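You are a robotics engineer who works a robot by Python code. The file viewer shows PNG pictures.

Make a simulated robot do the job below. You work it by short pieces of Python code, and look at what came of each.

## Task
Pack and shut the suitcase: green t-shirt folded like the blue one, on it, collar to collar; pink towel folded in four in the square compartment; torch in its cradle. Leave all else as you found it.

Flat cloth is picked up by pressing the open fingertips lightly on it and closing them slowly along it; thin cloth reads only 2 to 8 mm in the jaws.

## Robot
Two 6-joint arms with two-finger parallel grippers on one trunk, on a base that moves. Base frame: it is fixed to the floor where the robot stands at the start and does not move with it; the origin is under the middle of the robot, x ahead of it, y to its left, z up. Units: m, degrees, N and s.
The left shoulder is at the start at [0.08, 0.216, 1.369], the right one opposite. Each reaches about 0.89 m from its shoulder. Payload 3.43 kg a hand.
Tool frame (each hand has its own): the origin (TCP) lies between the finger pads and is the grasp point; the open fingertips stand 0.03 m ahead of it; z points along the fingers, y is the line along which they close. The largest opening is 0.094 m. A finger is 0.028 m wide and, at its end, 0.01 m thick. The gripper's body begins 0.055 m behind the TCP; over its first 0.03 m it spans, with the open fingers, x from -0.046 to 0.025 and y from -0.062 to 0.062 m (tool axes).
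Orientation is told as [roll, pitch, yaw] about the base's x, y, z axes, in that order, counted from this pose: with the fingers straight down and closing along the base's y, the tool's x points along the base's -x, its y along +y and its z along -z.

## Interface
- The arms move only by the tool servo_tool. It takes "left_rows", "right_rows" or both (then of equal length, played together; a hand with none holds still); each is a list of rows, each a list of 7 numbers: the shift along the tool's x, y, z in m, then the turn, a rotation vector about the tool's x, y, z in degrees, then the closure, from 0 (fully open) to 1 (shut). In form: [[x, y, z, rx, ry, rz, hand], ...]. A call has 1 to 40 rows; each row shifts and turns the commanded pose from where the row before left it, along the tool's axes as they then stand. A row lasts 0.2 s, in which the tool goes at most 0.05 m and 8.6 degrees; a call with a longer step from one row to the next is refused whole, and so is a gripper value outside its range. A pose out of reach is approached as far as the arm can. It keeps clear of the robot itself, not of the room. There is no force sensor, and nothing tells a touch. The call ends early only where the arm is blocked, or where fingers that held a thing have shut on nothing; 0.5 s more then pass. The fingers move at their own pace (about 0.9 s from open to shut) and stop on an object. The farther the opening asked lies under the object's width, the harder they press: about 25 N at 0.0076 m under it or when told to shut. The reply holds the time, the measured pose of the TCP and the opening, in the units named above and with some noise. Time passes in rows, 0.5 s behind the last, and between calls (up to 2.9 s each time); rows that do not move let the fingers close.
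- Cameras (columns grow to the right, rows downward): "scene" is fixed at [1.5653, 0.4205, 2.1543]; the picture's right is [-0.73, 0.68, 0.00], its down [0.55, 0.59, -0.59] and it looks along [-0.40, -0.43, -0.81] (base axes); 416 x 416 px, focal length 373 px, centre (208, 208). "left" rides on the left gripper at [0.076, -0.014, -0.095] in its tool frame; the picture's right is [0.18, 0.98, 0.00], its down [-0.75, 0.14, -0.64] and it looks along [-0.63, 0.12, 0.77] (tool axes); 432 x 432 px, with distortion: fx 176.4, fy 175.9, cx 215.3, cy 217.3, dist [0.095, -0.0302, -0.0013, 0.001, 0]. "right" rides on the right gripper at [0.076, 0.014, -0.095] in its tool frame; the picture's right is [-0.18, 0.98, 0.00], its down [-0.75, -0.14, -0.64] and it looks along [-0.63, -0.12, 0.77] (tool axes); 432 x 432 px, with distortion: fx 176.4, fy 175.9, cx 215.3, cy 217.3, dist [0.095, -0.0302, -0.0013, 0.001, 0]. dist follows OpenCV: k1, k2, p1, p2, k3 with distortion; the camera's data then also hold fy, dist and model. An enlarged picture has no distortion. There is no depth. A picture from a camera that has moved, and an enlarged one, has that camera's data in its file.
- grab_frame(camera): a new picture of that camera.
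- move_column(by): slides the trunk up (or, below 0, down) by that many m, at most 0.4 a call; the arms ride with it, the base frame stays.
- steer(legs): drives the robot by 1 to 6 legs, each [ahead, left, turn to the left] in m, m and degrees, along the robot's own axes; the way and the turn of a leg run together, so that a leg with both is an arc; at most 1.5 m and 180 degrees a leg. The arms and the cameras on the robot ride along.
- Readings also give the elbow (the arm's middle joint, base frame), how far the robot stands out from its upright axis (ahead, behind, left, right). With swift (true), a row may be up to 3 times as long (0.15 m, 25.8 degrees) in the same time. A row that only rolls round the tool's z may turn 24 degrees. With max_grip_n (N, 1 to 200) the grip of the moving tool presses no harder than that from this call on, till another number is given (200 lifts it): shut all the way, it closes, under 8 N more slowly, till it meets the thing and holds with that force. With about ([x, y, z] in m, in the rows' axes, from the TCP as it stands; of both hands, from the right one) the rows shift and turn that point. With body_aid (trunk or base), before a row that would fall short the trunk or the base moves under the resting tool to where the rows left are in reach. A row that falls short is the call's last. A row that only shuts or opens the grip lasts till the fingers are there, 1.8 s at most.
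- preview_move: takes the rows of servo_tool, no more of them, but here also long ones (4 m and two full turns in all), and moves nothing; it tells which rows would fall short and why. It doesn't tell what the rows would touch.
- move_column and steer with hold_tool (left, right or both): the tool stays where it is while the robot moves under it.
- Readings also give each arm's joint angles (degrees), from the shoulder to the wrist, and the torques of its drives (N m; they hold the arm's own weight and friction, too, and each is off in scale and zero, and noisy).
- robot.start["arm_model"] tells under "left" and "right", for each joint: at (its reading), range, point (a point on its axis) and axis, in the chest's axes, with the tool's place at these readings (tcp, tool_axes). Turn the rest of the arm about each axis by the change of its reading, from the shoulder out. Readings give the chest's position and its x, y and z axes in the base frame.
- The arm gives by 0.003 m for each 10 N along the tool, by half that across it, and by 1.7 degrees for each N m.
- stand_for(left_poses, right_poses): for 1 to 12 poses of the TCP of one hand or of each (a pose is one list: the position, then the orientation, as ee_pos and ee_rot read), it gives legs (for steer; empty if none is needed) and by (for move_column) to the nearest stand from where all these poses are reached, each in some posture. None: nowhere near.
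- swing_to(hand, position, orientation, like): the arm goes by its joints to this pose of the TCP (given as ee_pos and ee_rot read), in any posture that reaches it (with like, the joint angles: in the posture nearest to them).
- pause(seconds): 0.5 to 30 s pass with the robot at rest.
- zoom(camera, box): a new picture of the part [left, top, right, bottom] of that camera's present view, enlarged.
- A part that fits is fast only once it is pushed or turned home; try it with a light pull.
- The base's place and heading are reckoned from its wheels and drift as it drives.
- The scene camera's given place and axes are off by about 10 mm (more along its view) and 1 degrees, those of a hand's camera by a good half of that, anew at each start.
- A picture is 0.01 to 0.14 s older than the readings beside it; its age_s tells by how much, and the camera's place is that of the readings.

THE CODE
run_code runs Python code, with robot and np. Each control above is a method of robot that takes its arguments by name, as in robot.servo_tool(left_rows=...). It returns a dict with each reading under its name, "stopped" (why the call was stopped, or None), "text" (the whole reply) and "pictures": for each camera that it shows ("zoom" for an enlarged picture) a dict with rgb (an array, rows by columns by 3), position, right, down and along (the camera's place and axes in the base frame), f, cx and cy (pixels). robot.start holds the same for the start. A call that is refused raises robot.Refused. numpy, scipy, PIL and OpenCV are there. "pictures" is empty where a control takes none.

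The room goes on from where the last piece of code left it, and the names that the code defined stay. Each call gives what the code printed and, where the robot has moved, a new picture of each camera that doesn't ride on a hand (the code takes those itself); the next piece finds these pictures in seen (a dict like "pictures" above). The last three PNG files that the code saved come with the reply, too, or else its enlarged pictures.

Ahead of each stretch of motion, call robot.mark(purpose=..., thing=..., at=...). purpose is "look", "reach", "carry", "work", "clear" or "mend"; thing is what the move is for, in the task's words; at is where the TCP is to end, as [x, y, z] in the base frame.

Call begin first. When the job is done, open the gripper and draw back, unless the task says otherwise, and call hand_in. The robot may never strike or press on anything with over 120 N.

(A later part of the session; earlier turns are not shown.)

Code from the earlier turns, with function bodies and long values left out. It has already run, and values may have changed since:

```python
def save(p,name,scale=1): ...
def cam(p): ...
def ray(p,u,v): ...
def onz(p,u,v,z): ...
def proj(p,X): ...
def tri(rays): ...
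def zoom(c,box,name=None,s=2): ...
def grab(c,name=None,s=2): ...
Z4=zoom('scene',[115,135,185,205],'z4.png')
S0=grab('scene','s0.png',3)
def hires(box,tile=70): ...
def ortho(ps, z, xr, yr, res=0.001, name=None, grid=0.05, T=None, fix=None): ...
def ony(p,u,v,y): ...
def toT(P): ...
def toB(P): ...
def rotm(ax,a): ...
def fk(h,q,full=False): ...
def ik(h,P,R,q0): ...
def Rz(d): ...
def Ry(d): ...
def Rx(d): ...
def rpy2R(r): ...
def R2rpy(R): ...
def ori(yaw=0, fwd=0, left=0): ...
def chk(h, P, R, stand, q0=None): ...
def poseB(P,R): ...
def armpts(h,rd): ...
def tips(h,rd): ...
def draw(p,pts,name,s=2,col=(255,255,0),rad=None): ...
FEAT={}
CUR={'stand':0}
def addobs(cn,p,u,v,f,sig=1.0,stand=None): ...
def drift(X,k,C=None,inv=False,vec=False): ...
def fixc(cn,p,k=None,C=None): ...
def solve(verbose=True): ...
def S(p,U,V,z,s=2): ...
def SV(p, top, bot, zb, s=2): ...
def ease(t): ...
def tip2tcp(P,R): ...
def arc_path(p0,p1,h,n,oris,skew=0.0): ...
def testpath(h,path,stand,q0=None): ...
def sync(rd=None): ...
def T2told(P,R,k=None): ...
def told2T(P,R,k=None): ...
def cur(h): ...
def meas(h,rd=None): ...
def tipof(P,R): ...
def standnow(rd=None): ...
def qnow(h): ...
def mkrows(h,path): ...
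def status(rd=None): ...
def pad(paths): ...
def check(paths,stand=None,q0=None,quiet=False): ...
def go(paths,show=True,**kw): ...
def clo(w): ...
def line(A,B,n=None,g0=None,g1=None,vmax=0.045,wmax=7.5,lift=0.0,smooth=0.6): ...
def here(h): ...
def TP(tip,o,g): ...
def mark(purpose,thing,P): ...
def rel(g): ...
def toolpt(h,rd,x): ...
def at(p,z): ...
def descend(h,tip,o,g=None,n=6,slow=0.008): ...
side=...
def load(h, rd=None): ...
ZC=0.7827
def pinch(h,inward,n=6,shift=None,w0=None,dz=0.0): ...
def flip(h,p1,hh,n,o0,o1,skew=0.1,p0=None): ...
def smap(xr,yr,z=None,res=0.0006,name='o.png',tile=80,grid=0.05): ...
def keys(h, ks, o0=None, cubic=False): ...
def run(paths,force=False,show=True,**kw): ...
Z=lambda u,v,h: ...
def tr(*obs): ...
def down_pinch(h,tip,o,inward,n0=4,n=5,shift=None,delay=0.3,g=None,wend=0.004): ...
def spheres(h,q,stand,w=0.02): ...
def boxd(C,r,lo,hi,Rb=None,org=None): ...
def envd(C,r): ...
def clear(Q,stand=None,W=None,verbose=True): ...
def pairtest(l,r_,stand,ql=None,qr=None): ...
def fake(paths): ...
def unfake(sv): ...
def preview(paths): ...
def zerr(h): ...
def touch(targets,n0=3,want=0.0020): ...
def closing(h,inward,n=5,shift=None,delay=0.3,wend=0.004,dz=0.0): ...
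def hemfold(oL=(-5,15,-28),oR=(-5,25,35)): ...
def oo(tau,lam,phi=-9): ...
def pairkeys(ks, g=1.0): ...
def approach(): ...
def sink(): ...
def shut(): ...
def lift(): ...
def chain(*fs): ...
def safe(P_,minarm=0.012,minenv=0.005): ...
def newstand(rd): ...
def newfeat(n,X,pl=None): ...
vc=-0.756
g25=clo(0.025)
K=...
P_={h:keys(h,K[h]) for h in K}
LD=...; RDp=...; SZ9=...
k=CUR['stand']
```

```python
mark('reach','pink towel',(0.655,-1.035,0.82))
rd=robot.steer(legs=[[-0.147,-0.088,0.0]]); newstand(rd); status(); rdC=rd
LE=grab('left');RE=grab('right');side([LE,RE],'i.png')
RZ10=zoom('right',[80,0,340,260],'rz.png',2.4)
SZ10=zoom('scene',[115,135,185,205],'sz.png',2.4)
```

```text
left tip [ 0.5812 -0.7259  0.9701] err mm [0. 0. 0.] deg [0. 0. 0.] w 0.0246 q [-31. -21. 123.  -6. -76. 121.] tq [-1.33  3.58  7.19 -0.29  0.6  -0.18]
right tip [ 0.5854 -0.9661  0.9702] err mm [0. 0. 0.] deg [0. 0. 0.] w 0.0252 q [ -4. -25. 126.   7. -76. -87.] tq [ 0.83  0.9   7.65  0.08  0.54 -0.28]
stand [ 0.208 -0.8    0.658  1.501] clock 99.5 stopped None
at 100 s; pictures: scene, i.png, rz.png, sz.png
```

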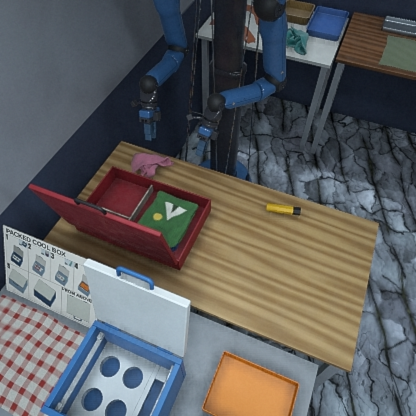

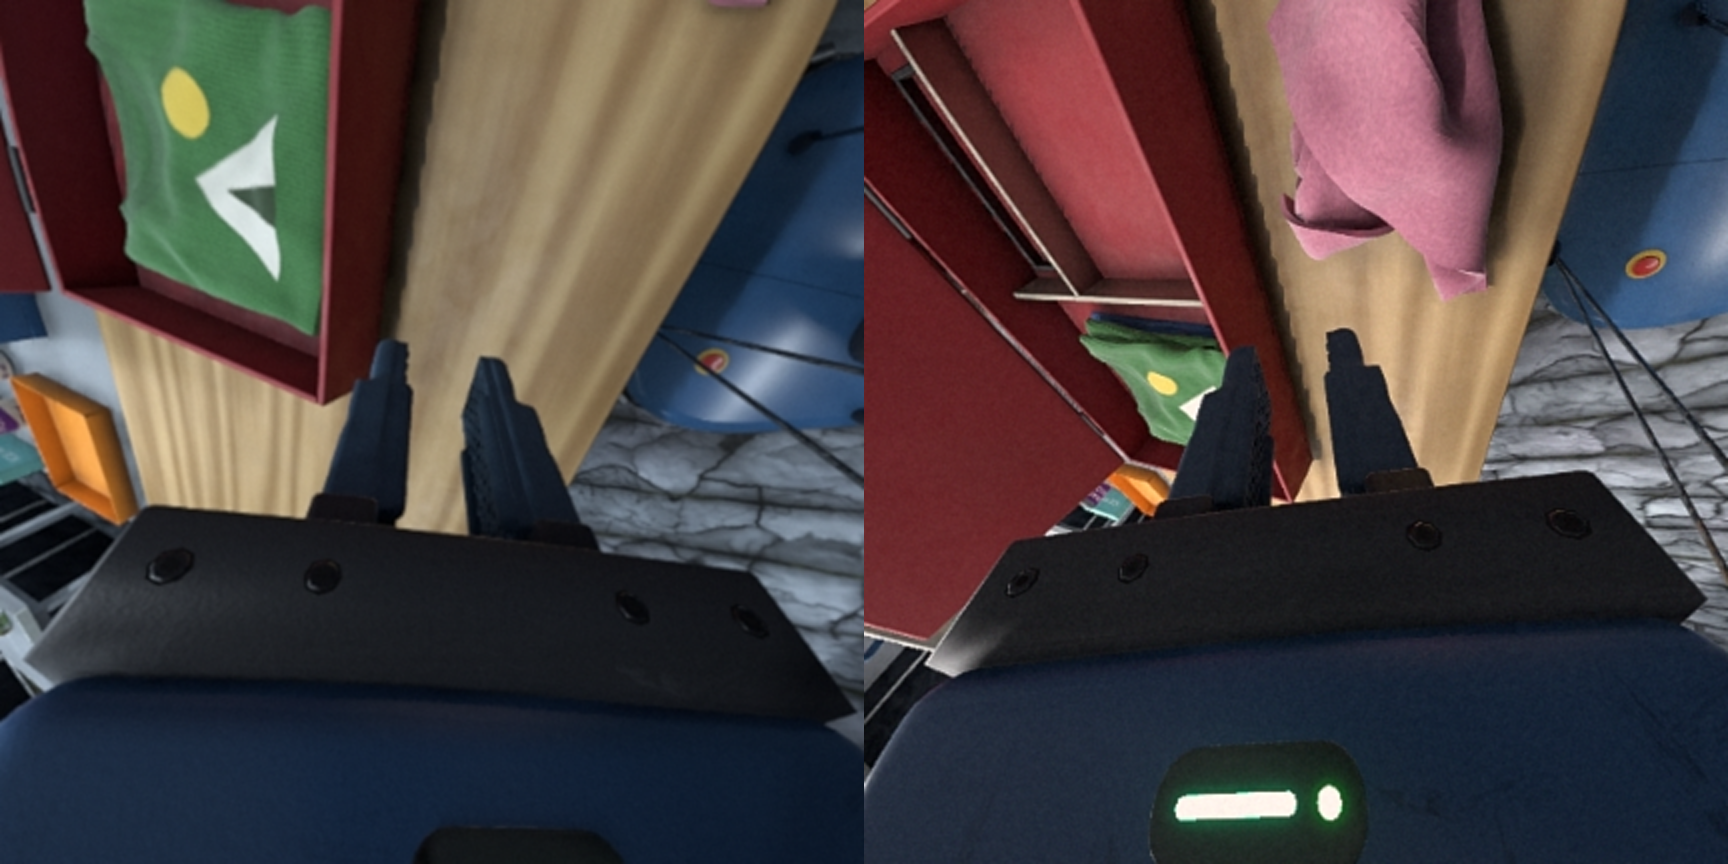

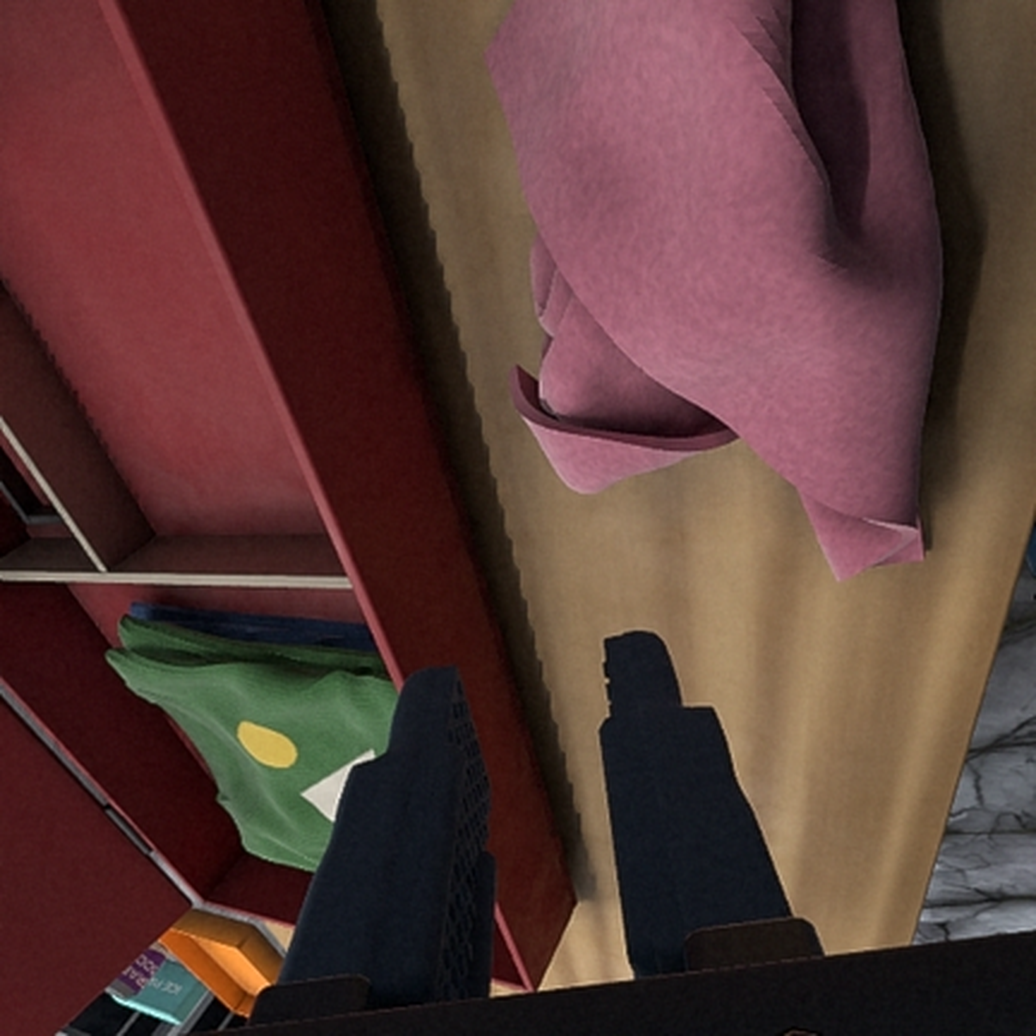

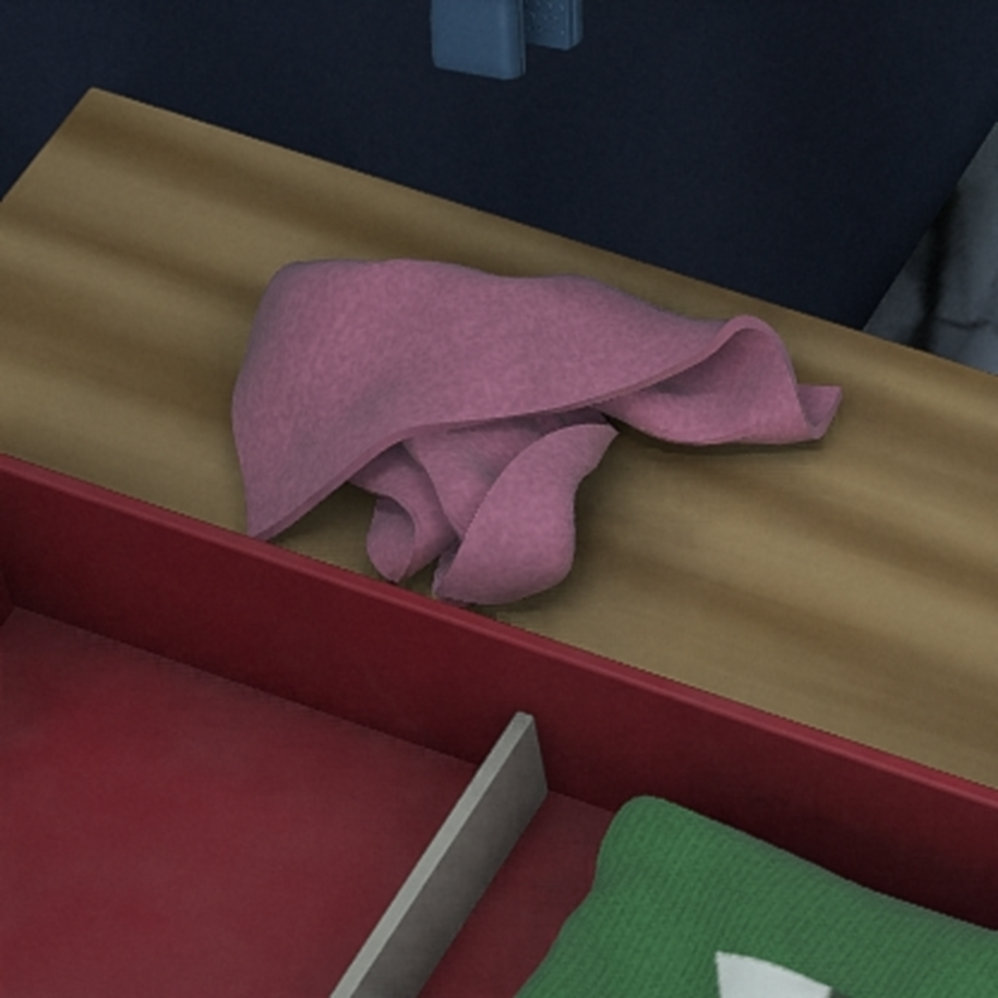

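```python
k=CUR['stand']
newfeat('gapex',(0.865,-0.747,0.83)); addobs('scene',SZ9,413/2.4,447/2.4,'gapex',1.0); addobs('left',LD,181,26,'gapex',1.0,stand=2); addobs('left',LE,195/2,180/2,'gapex',0.7); addobs('right',RZ10,303/2.4,795/2.4,'gapex',1.2)
newfeat('gbL',(0.787,-0.695,0.829)); addobs('scene',SZ9,631/2.4,335/2.4,'gbL',1.0); addobs('left',LD,461/2,199/2,'gbL',1.0,stand=2); addobs('left',LE,278/2,281/2,'gbL',0.7)
addobs('left',LE,325/2,405/2,'cNL',1.0); addobs('right',RZ10,531/2.4,993/2.4,'cNL',1.2)
addobs('scene',SZ10,476/2.4,75/2.4,toolpt('right',rdC,(0,-0.0206,0.03)),2.5)
solve(); status()
for nm,a,b in [('C1',(250,540),(486,58)),('C2 bend',(820,439),(838,580)),('C2 tip',(841,387),(924,560)),('C2 tip alt',(841,387),(920,528)),('C3',(617,428),(738,437)),('C4',(436,595),(515,367)),('hump',(745,317),(920,520))]:
    print(nm,tr(('scene',SZ10,k,*a,2.4),('right',RZ10,k,*b,2.4)))
RZ11=zoom('right',[262,100,332,170],'rz.png',2.2)
SZ11=zoom('scene',[152,150,182,180],'sz.png',2.2)
ortho([fixc('right',RE)],ZC+0.015,(0.47,0.73),(-1.16,-0.82),0.0003,'t.png',0.02,T=toB);
```

```text
scene [ 0.1 -1.8  5.7] [-0.78  0.09  0.07]
left [-3.  -0.4  7. ] [-0.15  0.09  0.01]
right [-1.   2.6  5.6] [-0.24  0.2   0.2 ]
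z 0.7818 +- 0.0009 D {0: array([0., 0., 0.]), 1: array([-3. ,  0.4, -0.1]), 2: array([-6.7, -3.1,  0.1]), 3: array([-9. , -0.5, -0.3])}
big [('scene', 0, 'known', array([-0.7, -2.1])), ('scene', 0, 'known', array([ 2.4, -2.2])), ('right', 1, 'known', array([-2.1, -0.1]))] rms 0.6
left tip [ 0.5818 -0.7243  0.9701] err mm [0. 0. 0.] deg [0. 0. 0.] w 0.0246 q [-31. -21. 123.  -6. -76. 121.] tq [-1.33  3.58  7.19 -0.29  0.6  -0.18]
right tip [ 0.5848 -0.9645  0.9702] err mm [0. 0. 0.] deg [0. 0. 0.] w 0.0252 q [ -4. -25. 126.   7. -76. -87.] tq [ 0.83  0.9   7.65  0.08  0.54 -0.28]
stand [ 0.208 -0.796  0.333  1.501] clock 99.5 stopped None
C1 (array([ 0.665, -1.048, -0.002]), array([0.0007, 0.0007]))
C2 bend (array([ 0.552, -0.888,  0.004]), array([0.0005, 0.0005]))
C2 tip (array([ 0.523, -0.894, -0.001]), array([0.0001, 0.0001]))
C2 tip alt (array([ 0.523, -0.9  , -0.007]), array([0.005, 0.005]))
C3 (array([ 0.586, -0.947,  0.018]), array([0.0013, 0.0013]))
C4 (array([ 0.669, -0.972,  0.01 ]), array([0.0008, 0.0008]))
hump (array([ 0.528, -0.925,  0.027]), array([0.0015, 0.0015]))
at 100 s; pictures: rz.png, sz.png, t.png
```

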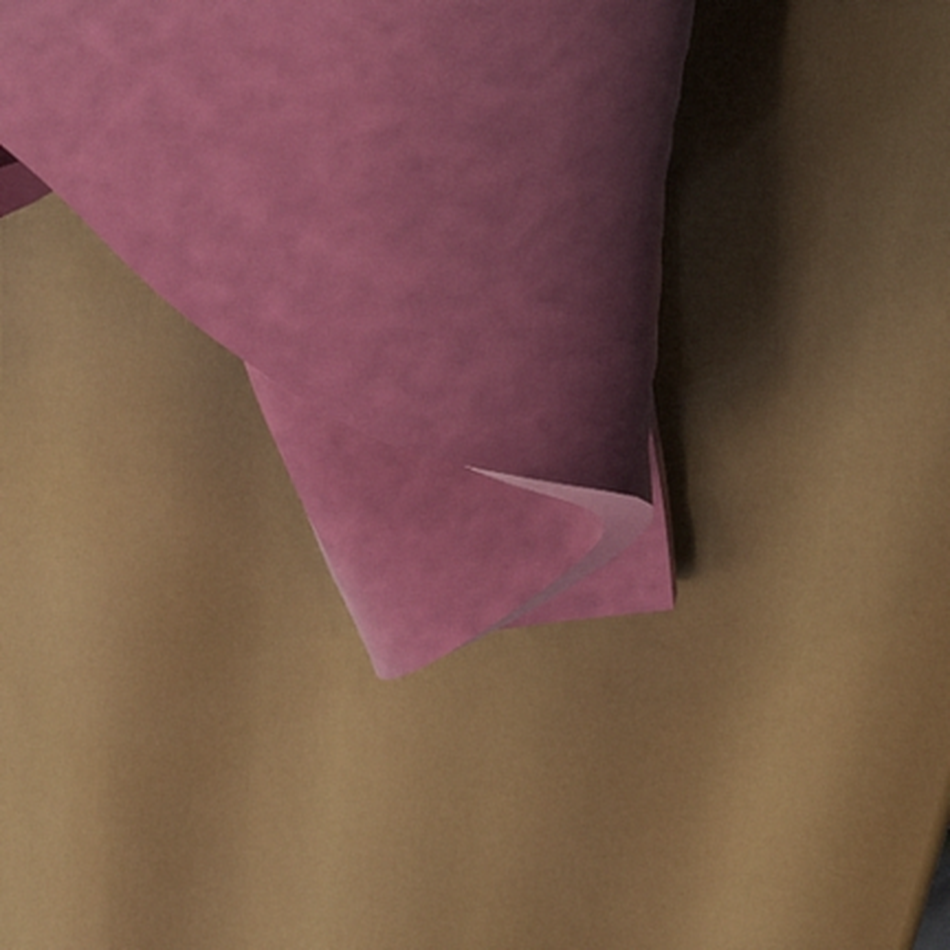

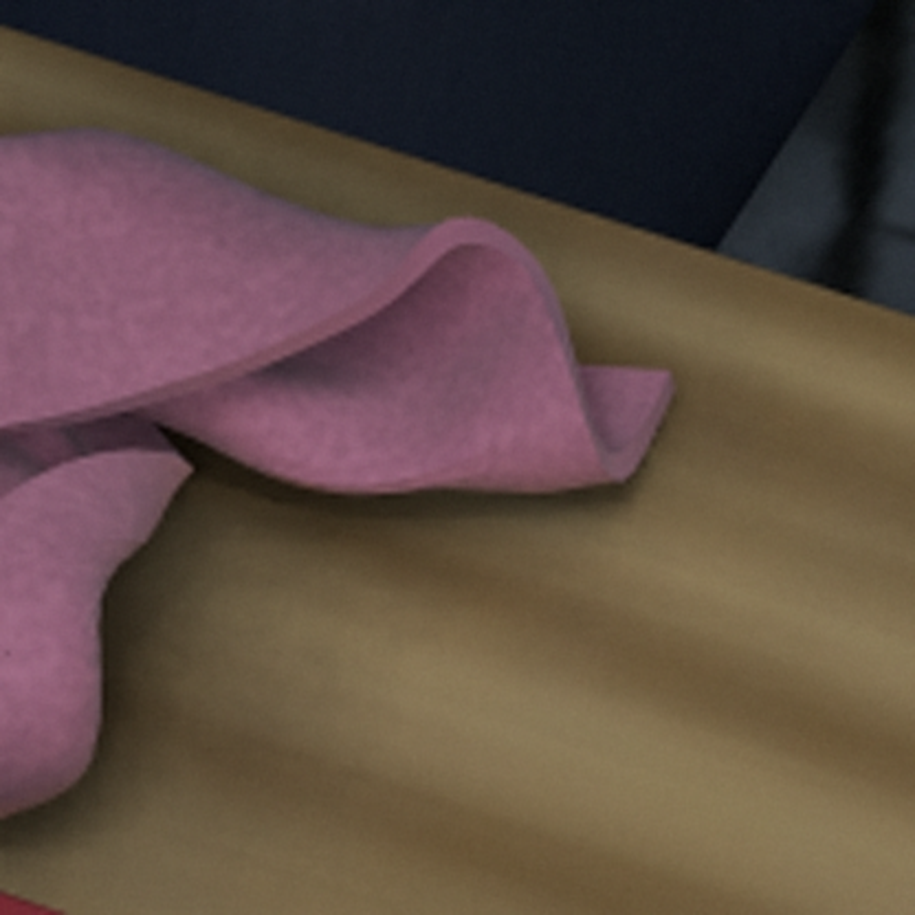

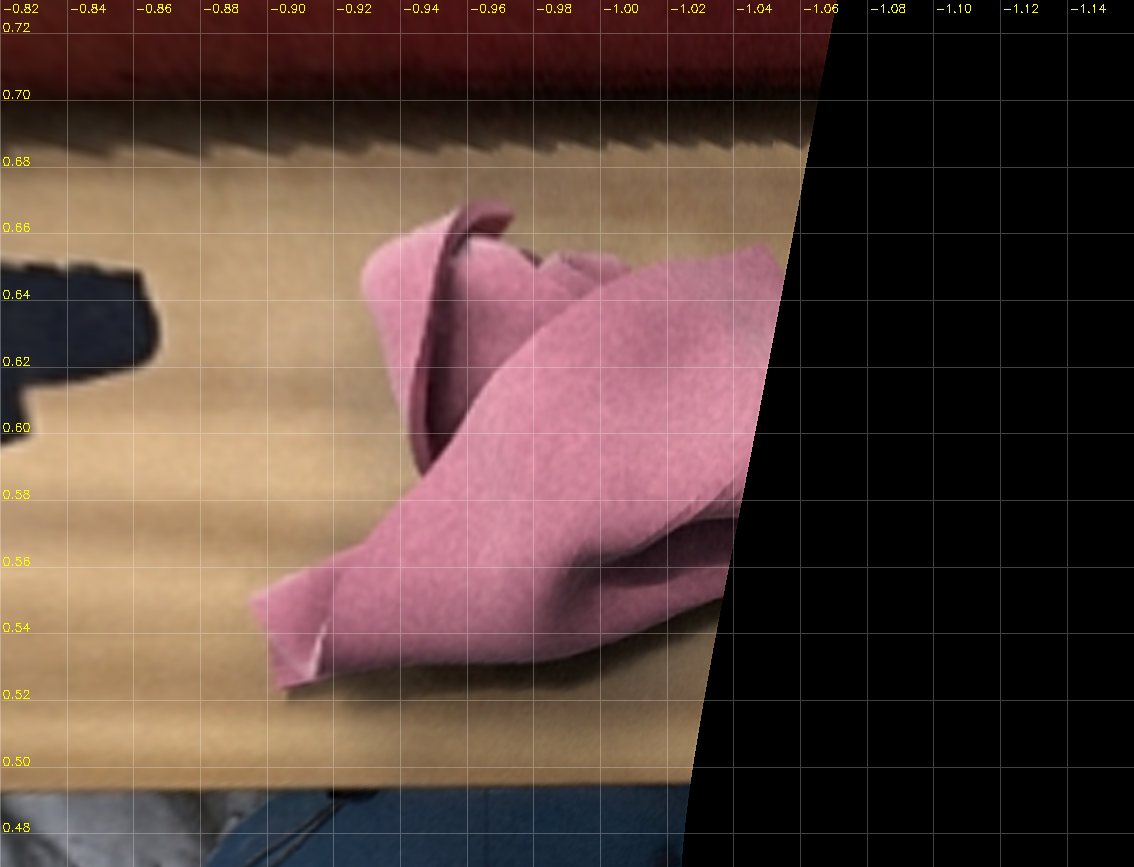

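```python
g50=clo(0.05); g42=clo(0.042)
tL=np.array([0.543,-0.902,ZC+0.006]); oLt=(104,0,0)
tR=np.array([0.650,-1.038,ZC+0.002]); oRt=(104,3,0)
def ap():
    a=keys('left',[(7,(0.555,-0.85,0.90),(100,8,-5),g50),(11,tL+[0,0,0.06],oLt,g50)],o0=oo(-25,-8,91))
    b=keys('right',[(7,(0.625,-1.025,0.90),(100,10,2),g42),(11,tR+[0,0,0.065],oRt,g42)],o0=oo(-25,8,91))
    return {'left':a,'right':b}
def sk(): return {'left':keys('left',[(4,tL+[0,0,0.005],oLt,g50),(6,tL,oLt,g50)]),'right':keys('right',[(4,tR+[0,0,0.005],oRt,g42),(6,tR,oRt,g42)])}
print(safe(chain(ap,sk)))
P_=ap()
if safe(P_):
    run(P_,show=False); status()
    LF=grab('left');RF=grab('right');side([LF,RF],'i.png')
    ortho([fixc('right',RF)],ZC+0.012,(0.56,0.74),(-1.12,-0.94),0.00025,'a.png',0.02,T=toB);
    ortho([fixc('left',LF)],ZC+0.012,(0.47,0.65),(-1.0,-0.82),0.00025,'b.png',0.02,T=toB);
```

```text
left 17 ikerr 0.0001 at 11 qmin [-52. -20.  58.  -6. -86. 122.] qmax [-32.  14. 122.   0. -72. 155.] dq 7.4 step 0.028 3.8
right 17 ikerr 0.0001 at 11 qmin [  -3.  -25.   72.    0.  -86. -108.] qmax [  5.   3. 126.   7. -71. -88.] dq 5.8 step 0.02 3.6
clear {'arms': (0.025, 16), 'r_case': (0.016, 16)}
every row is in reach
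True
left 11 ikerr 0.0001 at 0 qmin [-52. -20.  75.  -6. -86. 122.] qmax [-32.  10. 122.   0. -77. 155.] dq 7.4 step 0.028 3.8
right 11 ikerr 0.0001 at 10 qmin [  -3.  -25.   87.    0.  -86. -108.] qmax [  5.  -0. 126.   7. -76. -88.] dq 5.8 step 0.019 3.6
clear {'arms': (0.026, 10), 'r_case': (0.026, 10)}
every row is in reach
left tip [ 0.5443 -0.901   0.8487] err mm [1.4 1.  0. ] deg [-0.1  0.3  0. ] w 0.0501 q [-52.  10.  75.   0. -85. 156.] tq [-1.21 12.35  6.96  0.03  0.21 -0.28]
right tip [ 0.6521 -1.0372  0.8491] err mm [ 2.2  0.9 -0.6] deg [-0.2  0.2  0.2] w 0.042 q [   5.   -0.   87.    0.  -84. -108.] tq [ 0.23  7.93  7.33 -0.08  0.04 -0.2 ]
stand [ 0.211 -0.795  0.341  1.501] clock 102.2 stopped None
at 102 s; pictures: scene, i.png, a.png, b.png
```

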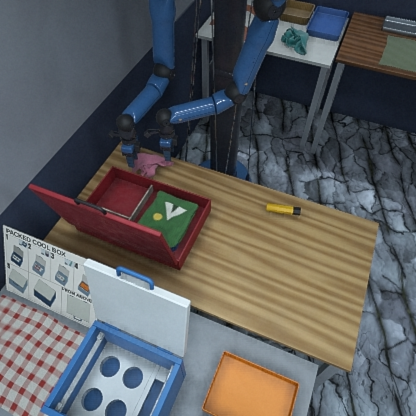

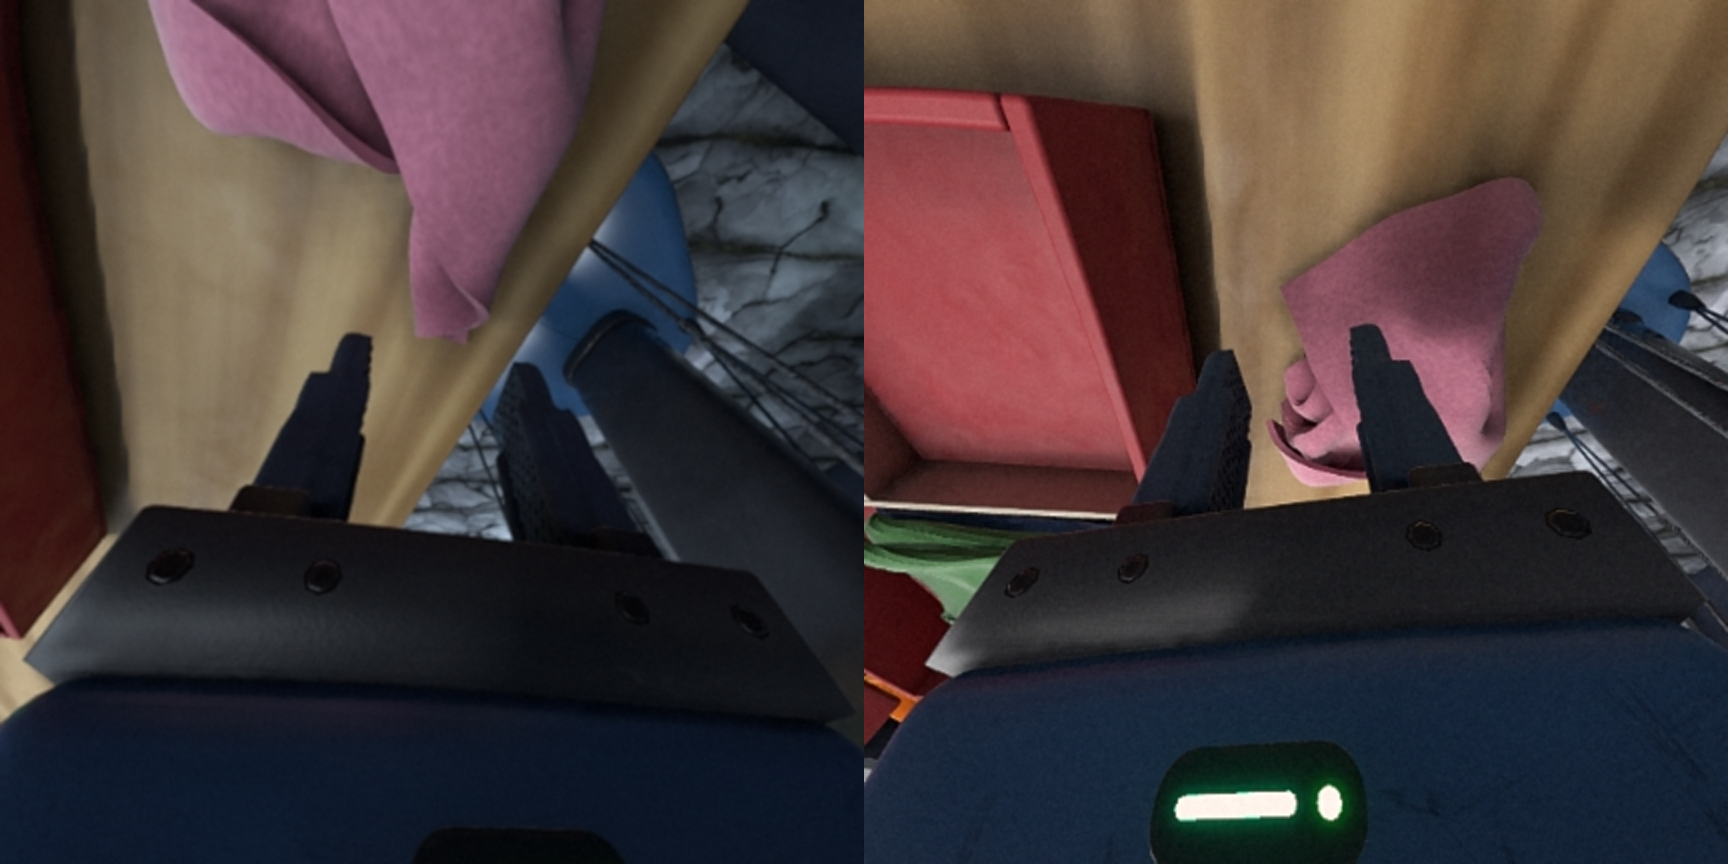

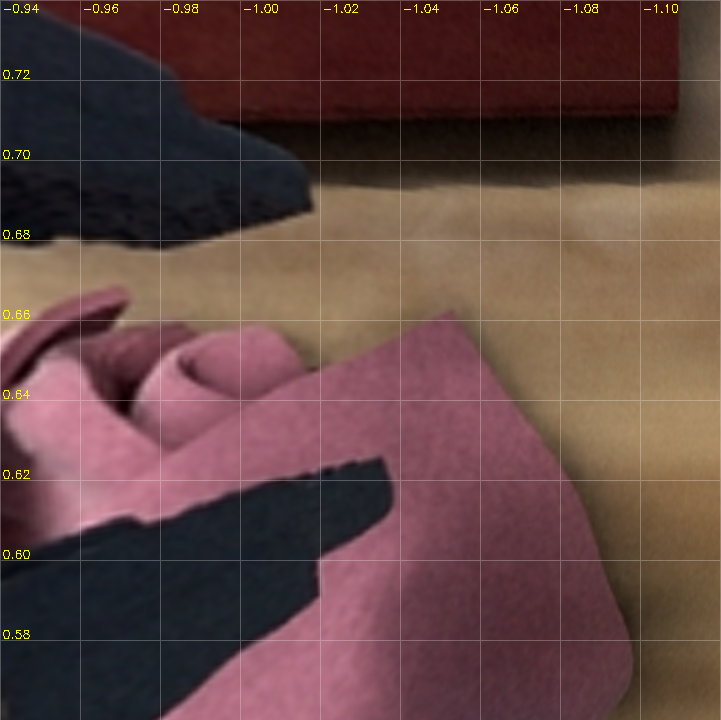

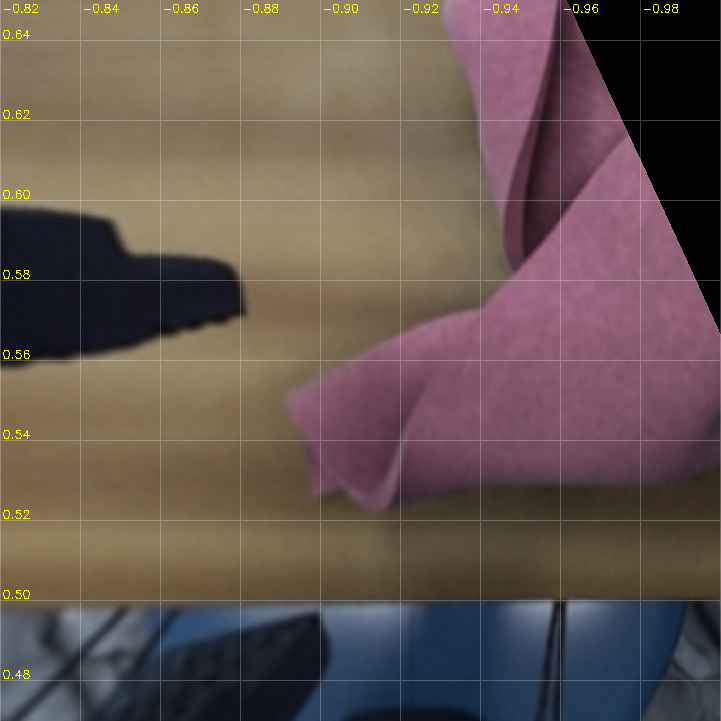

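```python
g36=clo(0.036)
tL=np.array([0.542,-0.904,ZC+0.005]); tR=np.array([0.6435,-1.040,ZC-0.0005]); oRt=(115,2,0)
nR=np.array([np.cos(np.radians(25)),np.sin(np.radians(25)),0])
def sk(): return {'left':keys('left',[(4,tL+[0,0,0.005],oLt,g50),(6,tL,oLt,g50)]),'right':keys('right',[(4,tR+[0,0,0.005],oRt,g36),(6,tR,oRt,g36)])}
P_=sk()
if safe(P_):
    run(P_,show=False); status()
    side([zoom('left',[110,60,330,280]),zoom('right',[110,60,330,280])],'g.png')
    if max(zerr('left'),zerr('right'))<0.006:
        go({'left':closing('left',[0,0,0],n=6),'right':closing('right',-nR,n=6,wend=0.005)})
        side([zoom('left',[110,60,330,280]),zoom('right',[110,60,330,280])],'h.png')
        SZ10=zoom('scene',[115,135,185,205],'sz.png',2.4)
```

```text
left 6 ikerr 0.0002 at 0 qmin [-52.  10.  58.   0. -83. 156.] qmax [-52.  14.  73.   0. -72. 156.] dq 5.4 step 0.019 0.0
right 6 ikerr 0.0002 at 0 qmin [   5.   -1.   72.    0.  -82. -120.] qmax [   5.    2.   86.    0.  -72. -110.] dq 5.0 step 0.021 3.8
clear {'arms': (0.023, 5), 'r_case': (0.02, 5)}
every row is in reach
left tip [ 0.5432 -0.9028  0.7876] err mm [ 1.2  1.4 -0.1] deg [-0.2  0.1 -0.1] w 0.0501 q [-52.  14.  58.   0. -72. 156.] tq [-0.74 12.42  6.51  0.   -0.03 -0.16]
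right tip [ 0.6457 -1.0387  0.7882] err mm [2.5 1.3 6. ] deg [-0.1  0.5  0. ] w 0.036 q [   5.    2.   72.    0.  -74. -120.] tq [ 0.69  4.42  2.5  -0.32  0.4  -0.26]
stand [ 0.209 -0.794  0.341  1.501] clock 103.8 stopped None
at 104 s; pictures: scene, g.png
```

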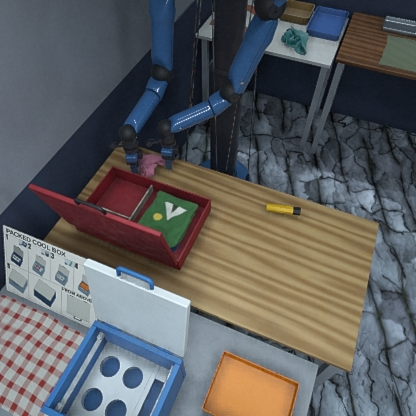

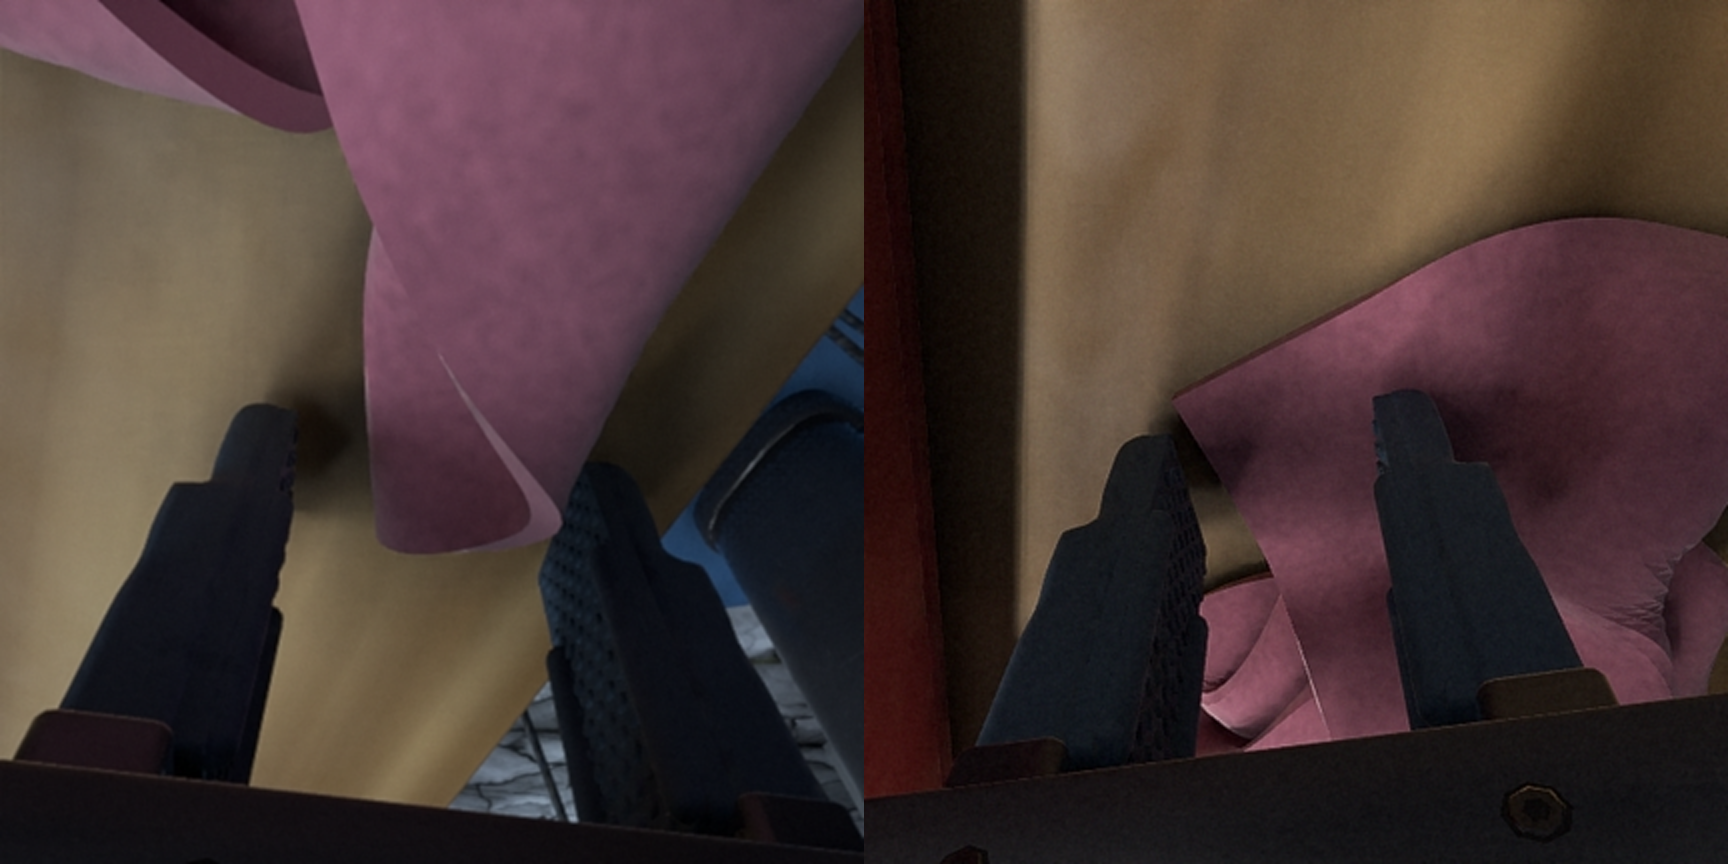

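```python
tR2=tR+0.009*np.array([0.42,-0.91,0])+0.004*nR; g32=clo(0.032)
run({'right':keys('right',[(2,at(tR*0.6+tR2*0.4,0.799),oRt,g32),(4,at(tR2,0.795),oRt,g32),(6,at(tR2,0.7835),oRt,g32)])},show=False); status()
side([zoom('left',[110,60,330,280]),zoom('right',[110,60,330,280])],'g.png')
```

```text
left tip [ 0.5423 -0.9032  0.7878] err mm [0.4 1.  0.1] deg [-0.2  0.1 -0.1] w 0.0501 q [-52.  14.  58.   0. -72. 156.] tq [-0.97 13.47  6.54 -0.02  0.04 -0.23]
right tip [ 0.6523 -1.0459  0.7878] err mm [1.6 0.6 4.3] deg [-0.   0.3  0. ] w 0.0321 q [   6.    4.   71.    0.  -73. -121.] tq [ 0.04  6.71  4.32 -0.1   0.42 -0.2 ]
stand [ 0.209 -0.794  0.333  1.501] clock 107.0 stopped None
at 107 s; pictures: scene, g.png
```

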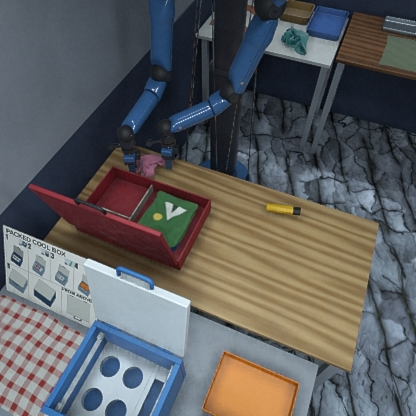

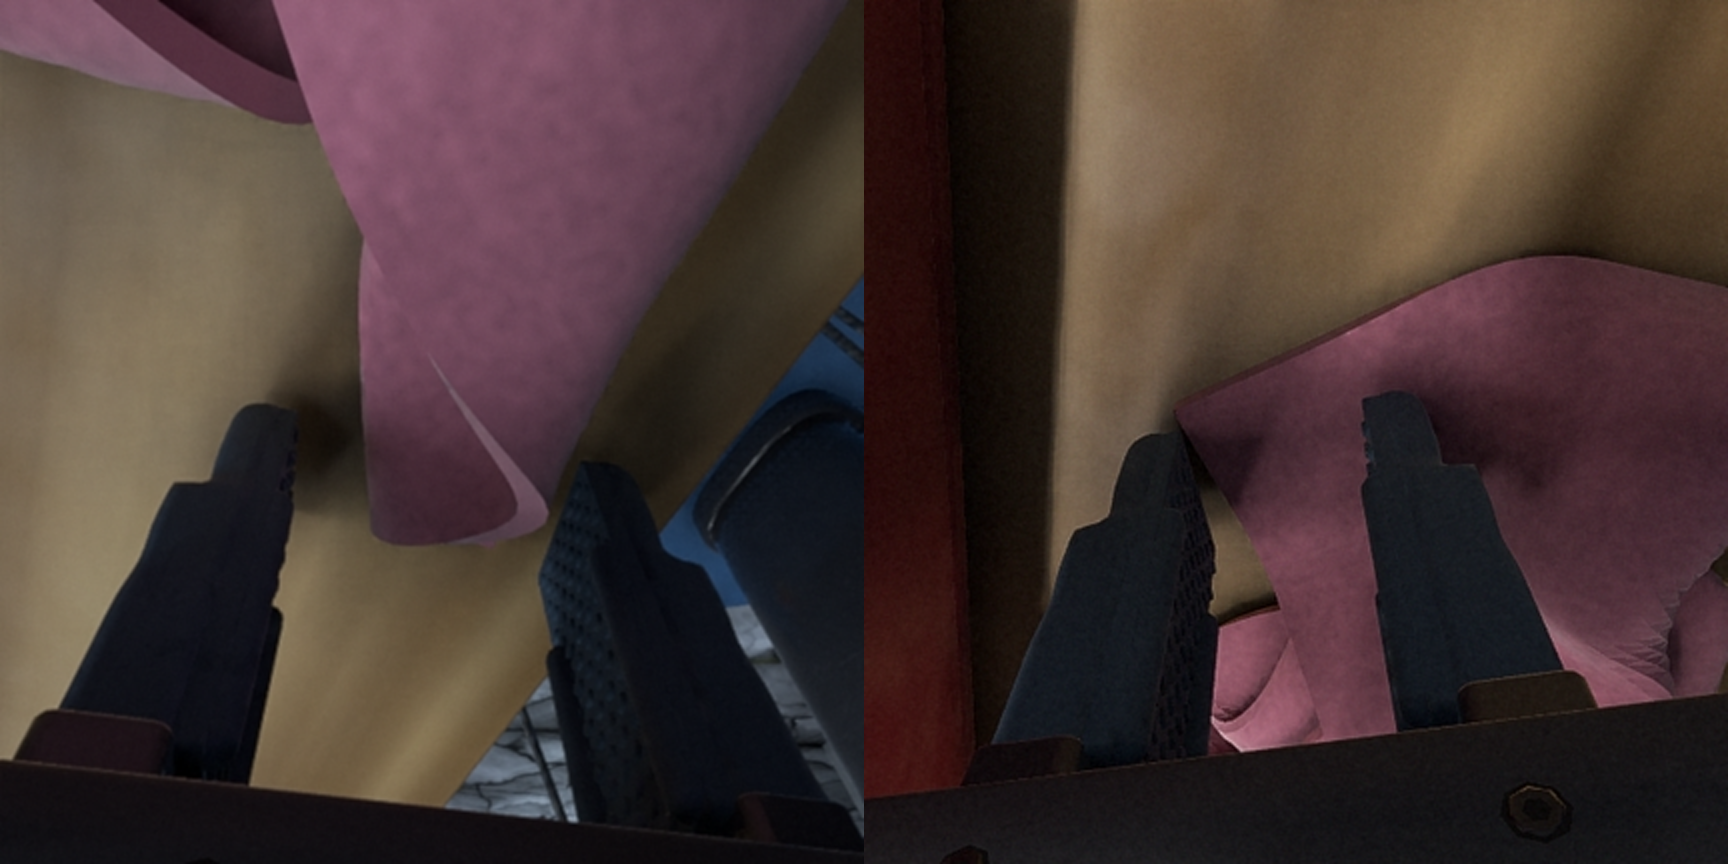

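```python
go({'left':closing('left',[0,0,0],n=6),'right':closing('right',-nR,n=6,wend=0.005,dz=0.001)})
side([zoom('left',[110,60,330,280]),zoom('right',[110,60,330,280])],'h.png')
SZ10=zoom('scene',[115,135,185,205],'sz.png',2.4)
```

```text
left tip [ 0.5432 -0.9028  0.7883] err mm [1.2 1.4 0.6] deg [-0.3  0.  -0.1] w 0.0063 q [-52.  14.  58.   0. -72. 156.] tq [-0.94 12.9   5.61 -0.14  0.08 -0.14]
right tip [ 0.642  -1.0509  0.7876] err mm [3.4 1.2 3.1] deg [0.3 0.2 0. ] w 0.0 q [   7.    2.   73.    1.  -73. -122.] tq [ 1.61  5.99  4.5  -0.55 -0.02 -0.32]
stand [ 0.21  -0.794  0.346  1.501] clock 108.8 stopped None
at 109 s; pictures: scene, h.png, sz.png
```

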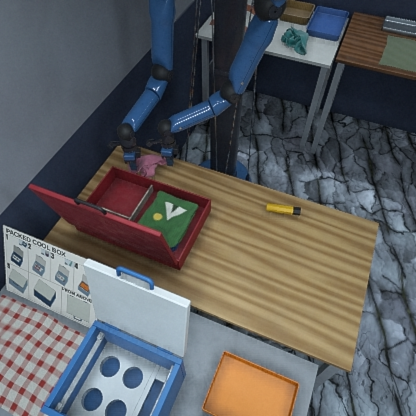

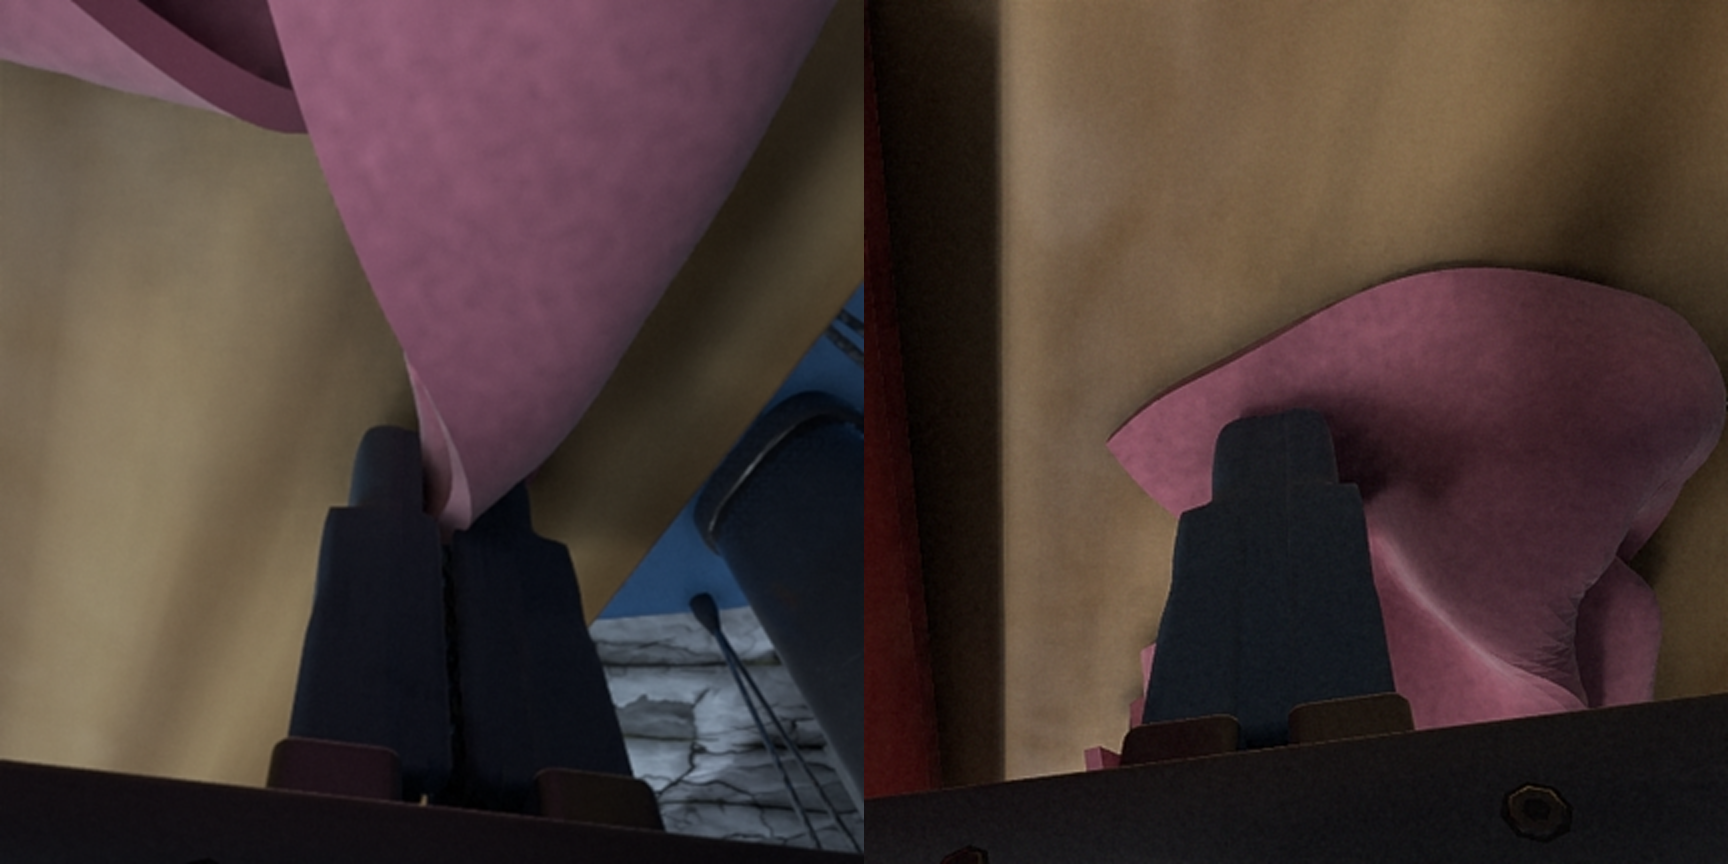

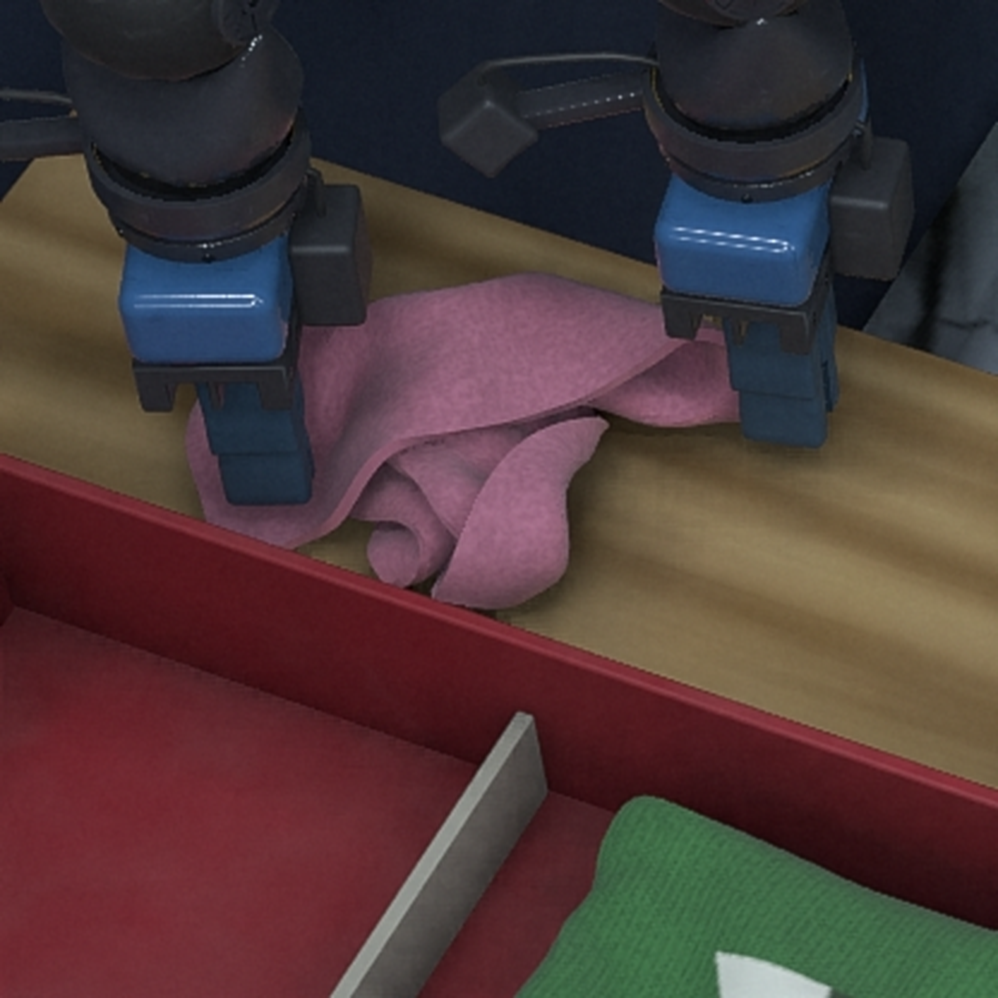

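```python
p0=tipof(*cur('right')); d=np.array([-0.024,-0.028,0]); g46=clo(0.046)
oRe=oo(7,0,110)
print(oRe)
P_={'right':keys('right',[(4,p0+d+[0,0,0.0005],oRt,1),(5,p0+d+[0,0,0.004],oRt,1),(9,p0+d+[0.008,0.008,0.035],oRe,g46)])}
mark('mend','pink towel',p0+d+[0,0,0.03])
if safe(P_):
    run(P_,show=False); status()
    RF=grab('right','r.png')
    ortho([fixc('right',RF)],ZC+0.004,(0.54,0.72),(-1.14,-0.96),0.00025,'a.png',0.02,T=toB);
    SZ10=zoom('scene',[110,130,180,200],'sz.png',2.4)
```

```text
(110, np.float64(-6.5778483455013586), np.float64(-2.394141003279681))
right 9 ikerr 0.0002 at 5 qmin [   8.   -2.   74.   -3.  -87. -128.] qmax [  13.    3.   79.    0.  -73. -118.] dq 4.5 step 0.013 3.5
clear {'arms': (0.03, 0), 'r_case': (0.028, 0)}
every row is in reach
left tip [ 0.5435 -0.9032  0.7882] err mm [1.5 1.  0.5] deg [-0.3  0.1 -0.1] w 0.0063 q [-52.  14.  58.   0. -72. 156.] tq [-0.88 13.28  6.16 -0.15  0.18 -0.24]
right tip [ 0.6241 -1.0712  0.8193] err mm [ 1.5  1.1 -0.2] deg [-0.2  0.2  0. ] w 0.0462 q [   8.    3.   78.   -4.  -87. -118.] tq [ 0.99  9.27  6.51 -0.1  -0.09 -0.29]
stand [ 0.211 -0.795  0.336  1.501] clock 110.9 stopped None
at 111 s; pictures: scene, r.png, a.png, sz.png
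```

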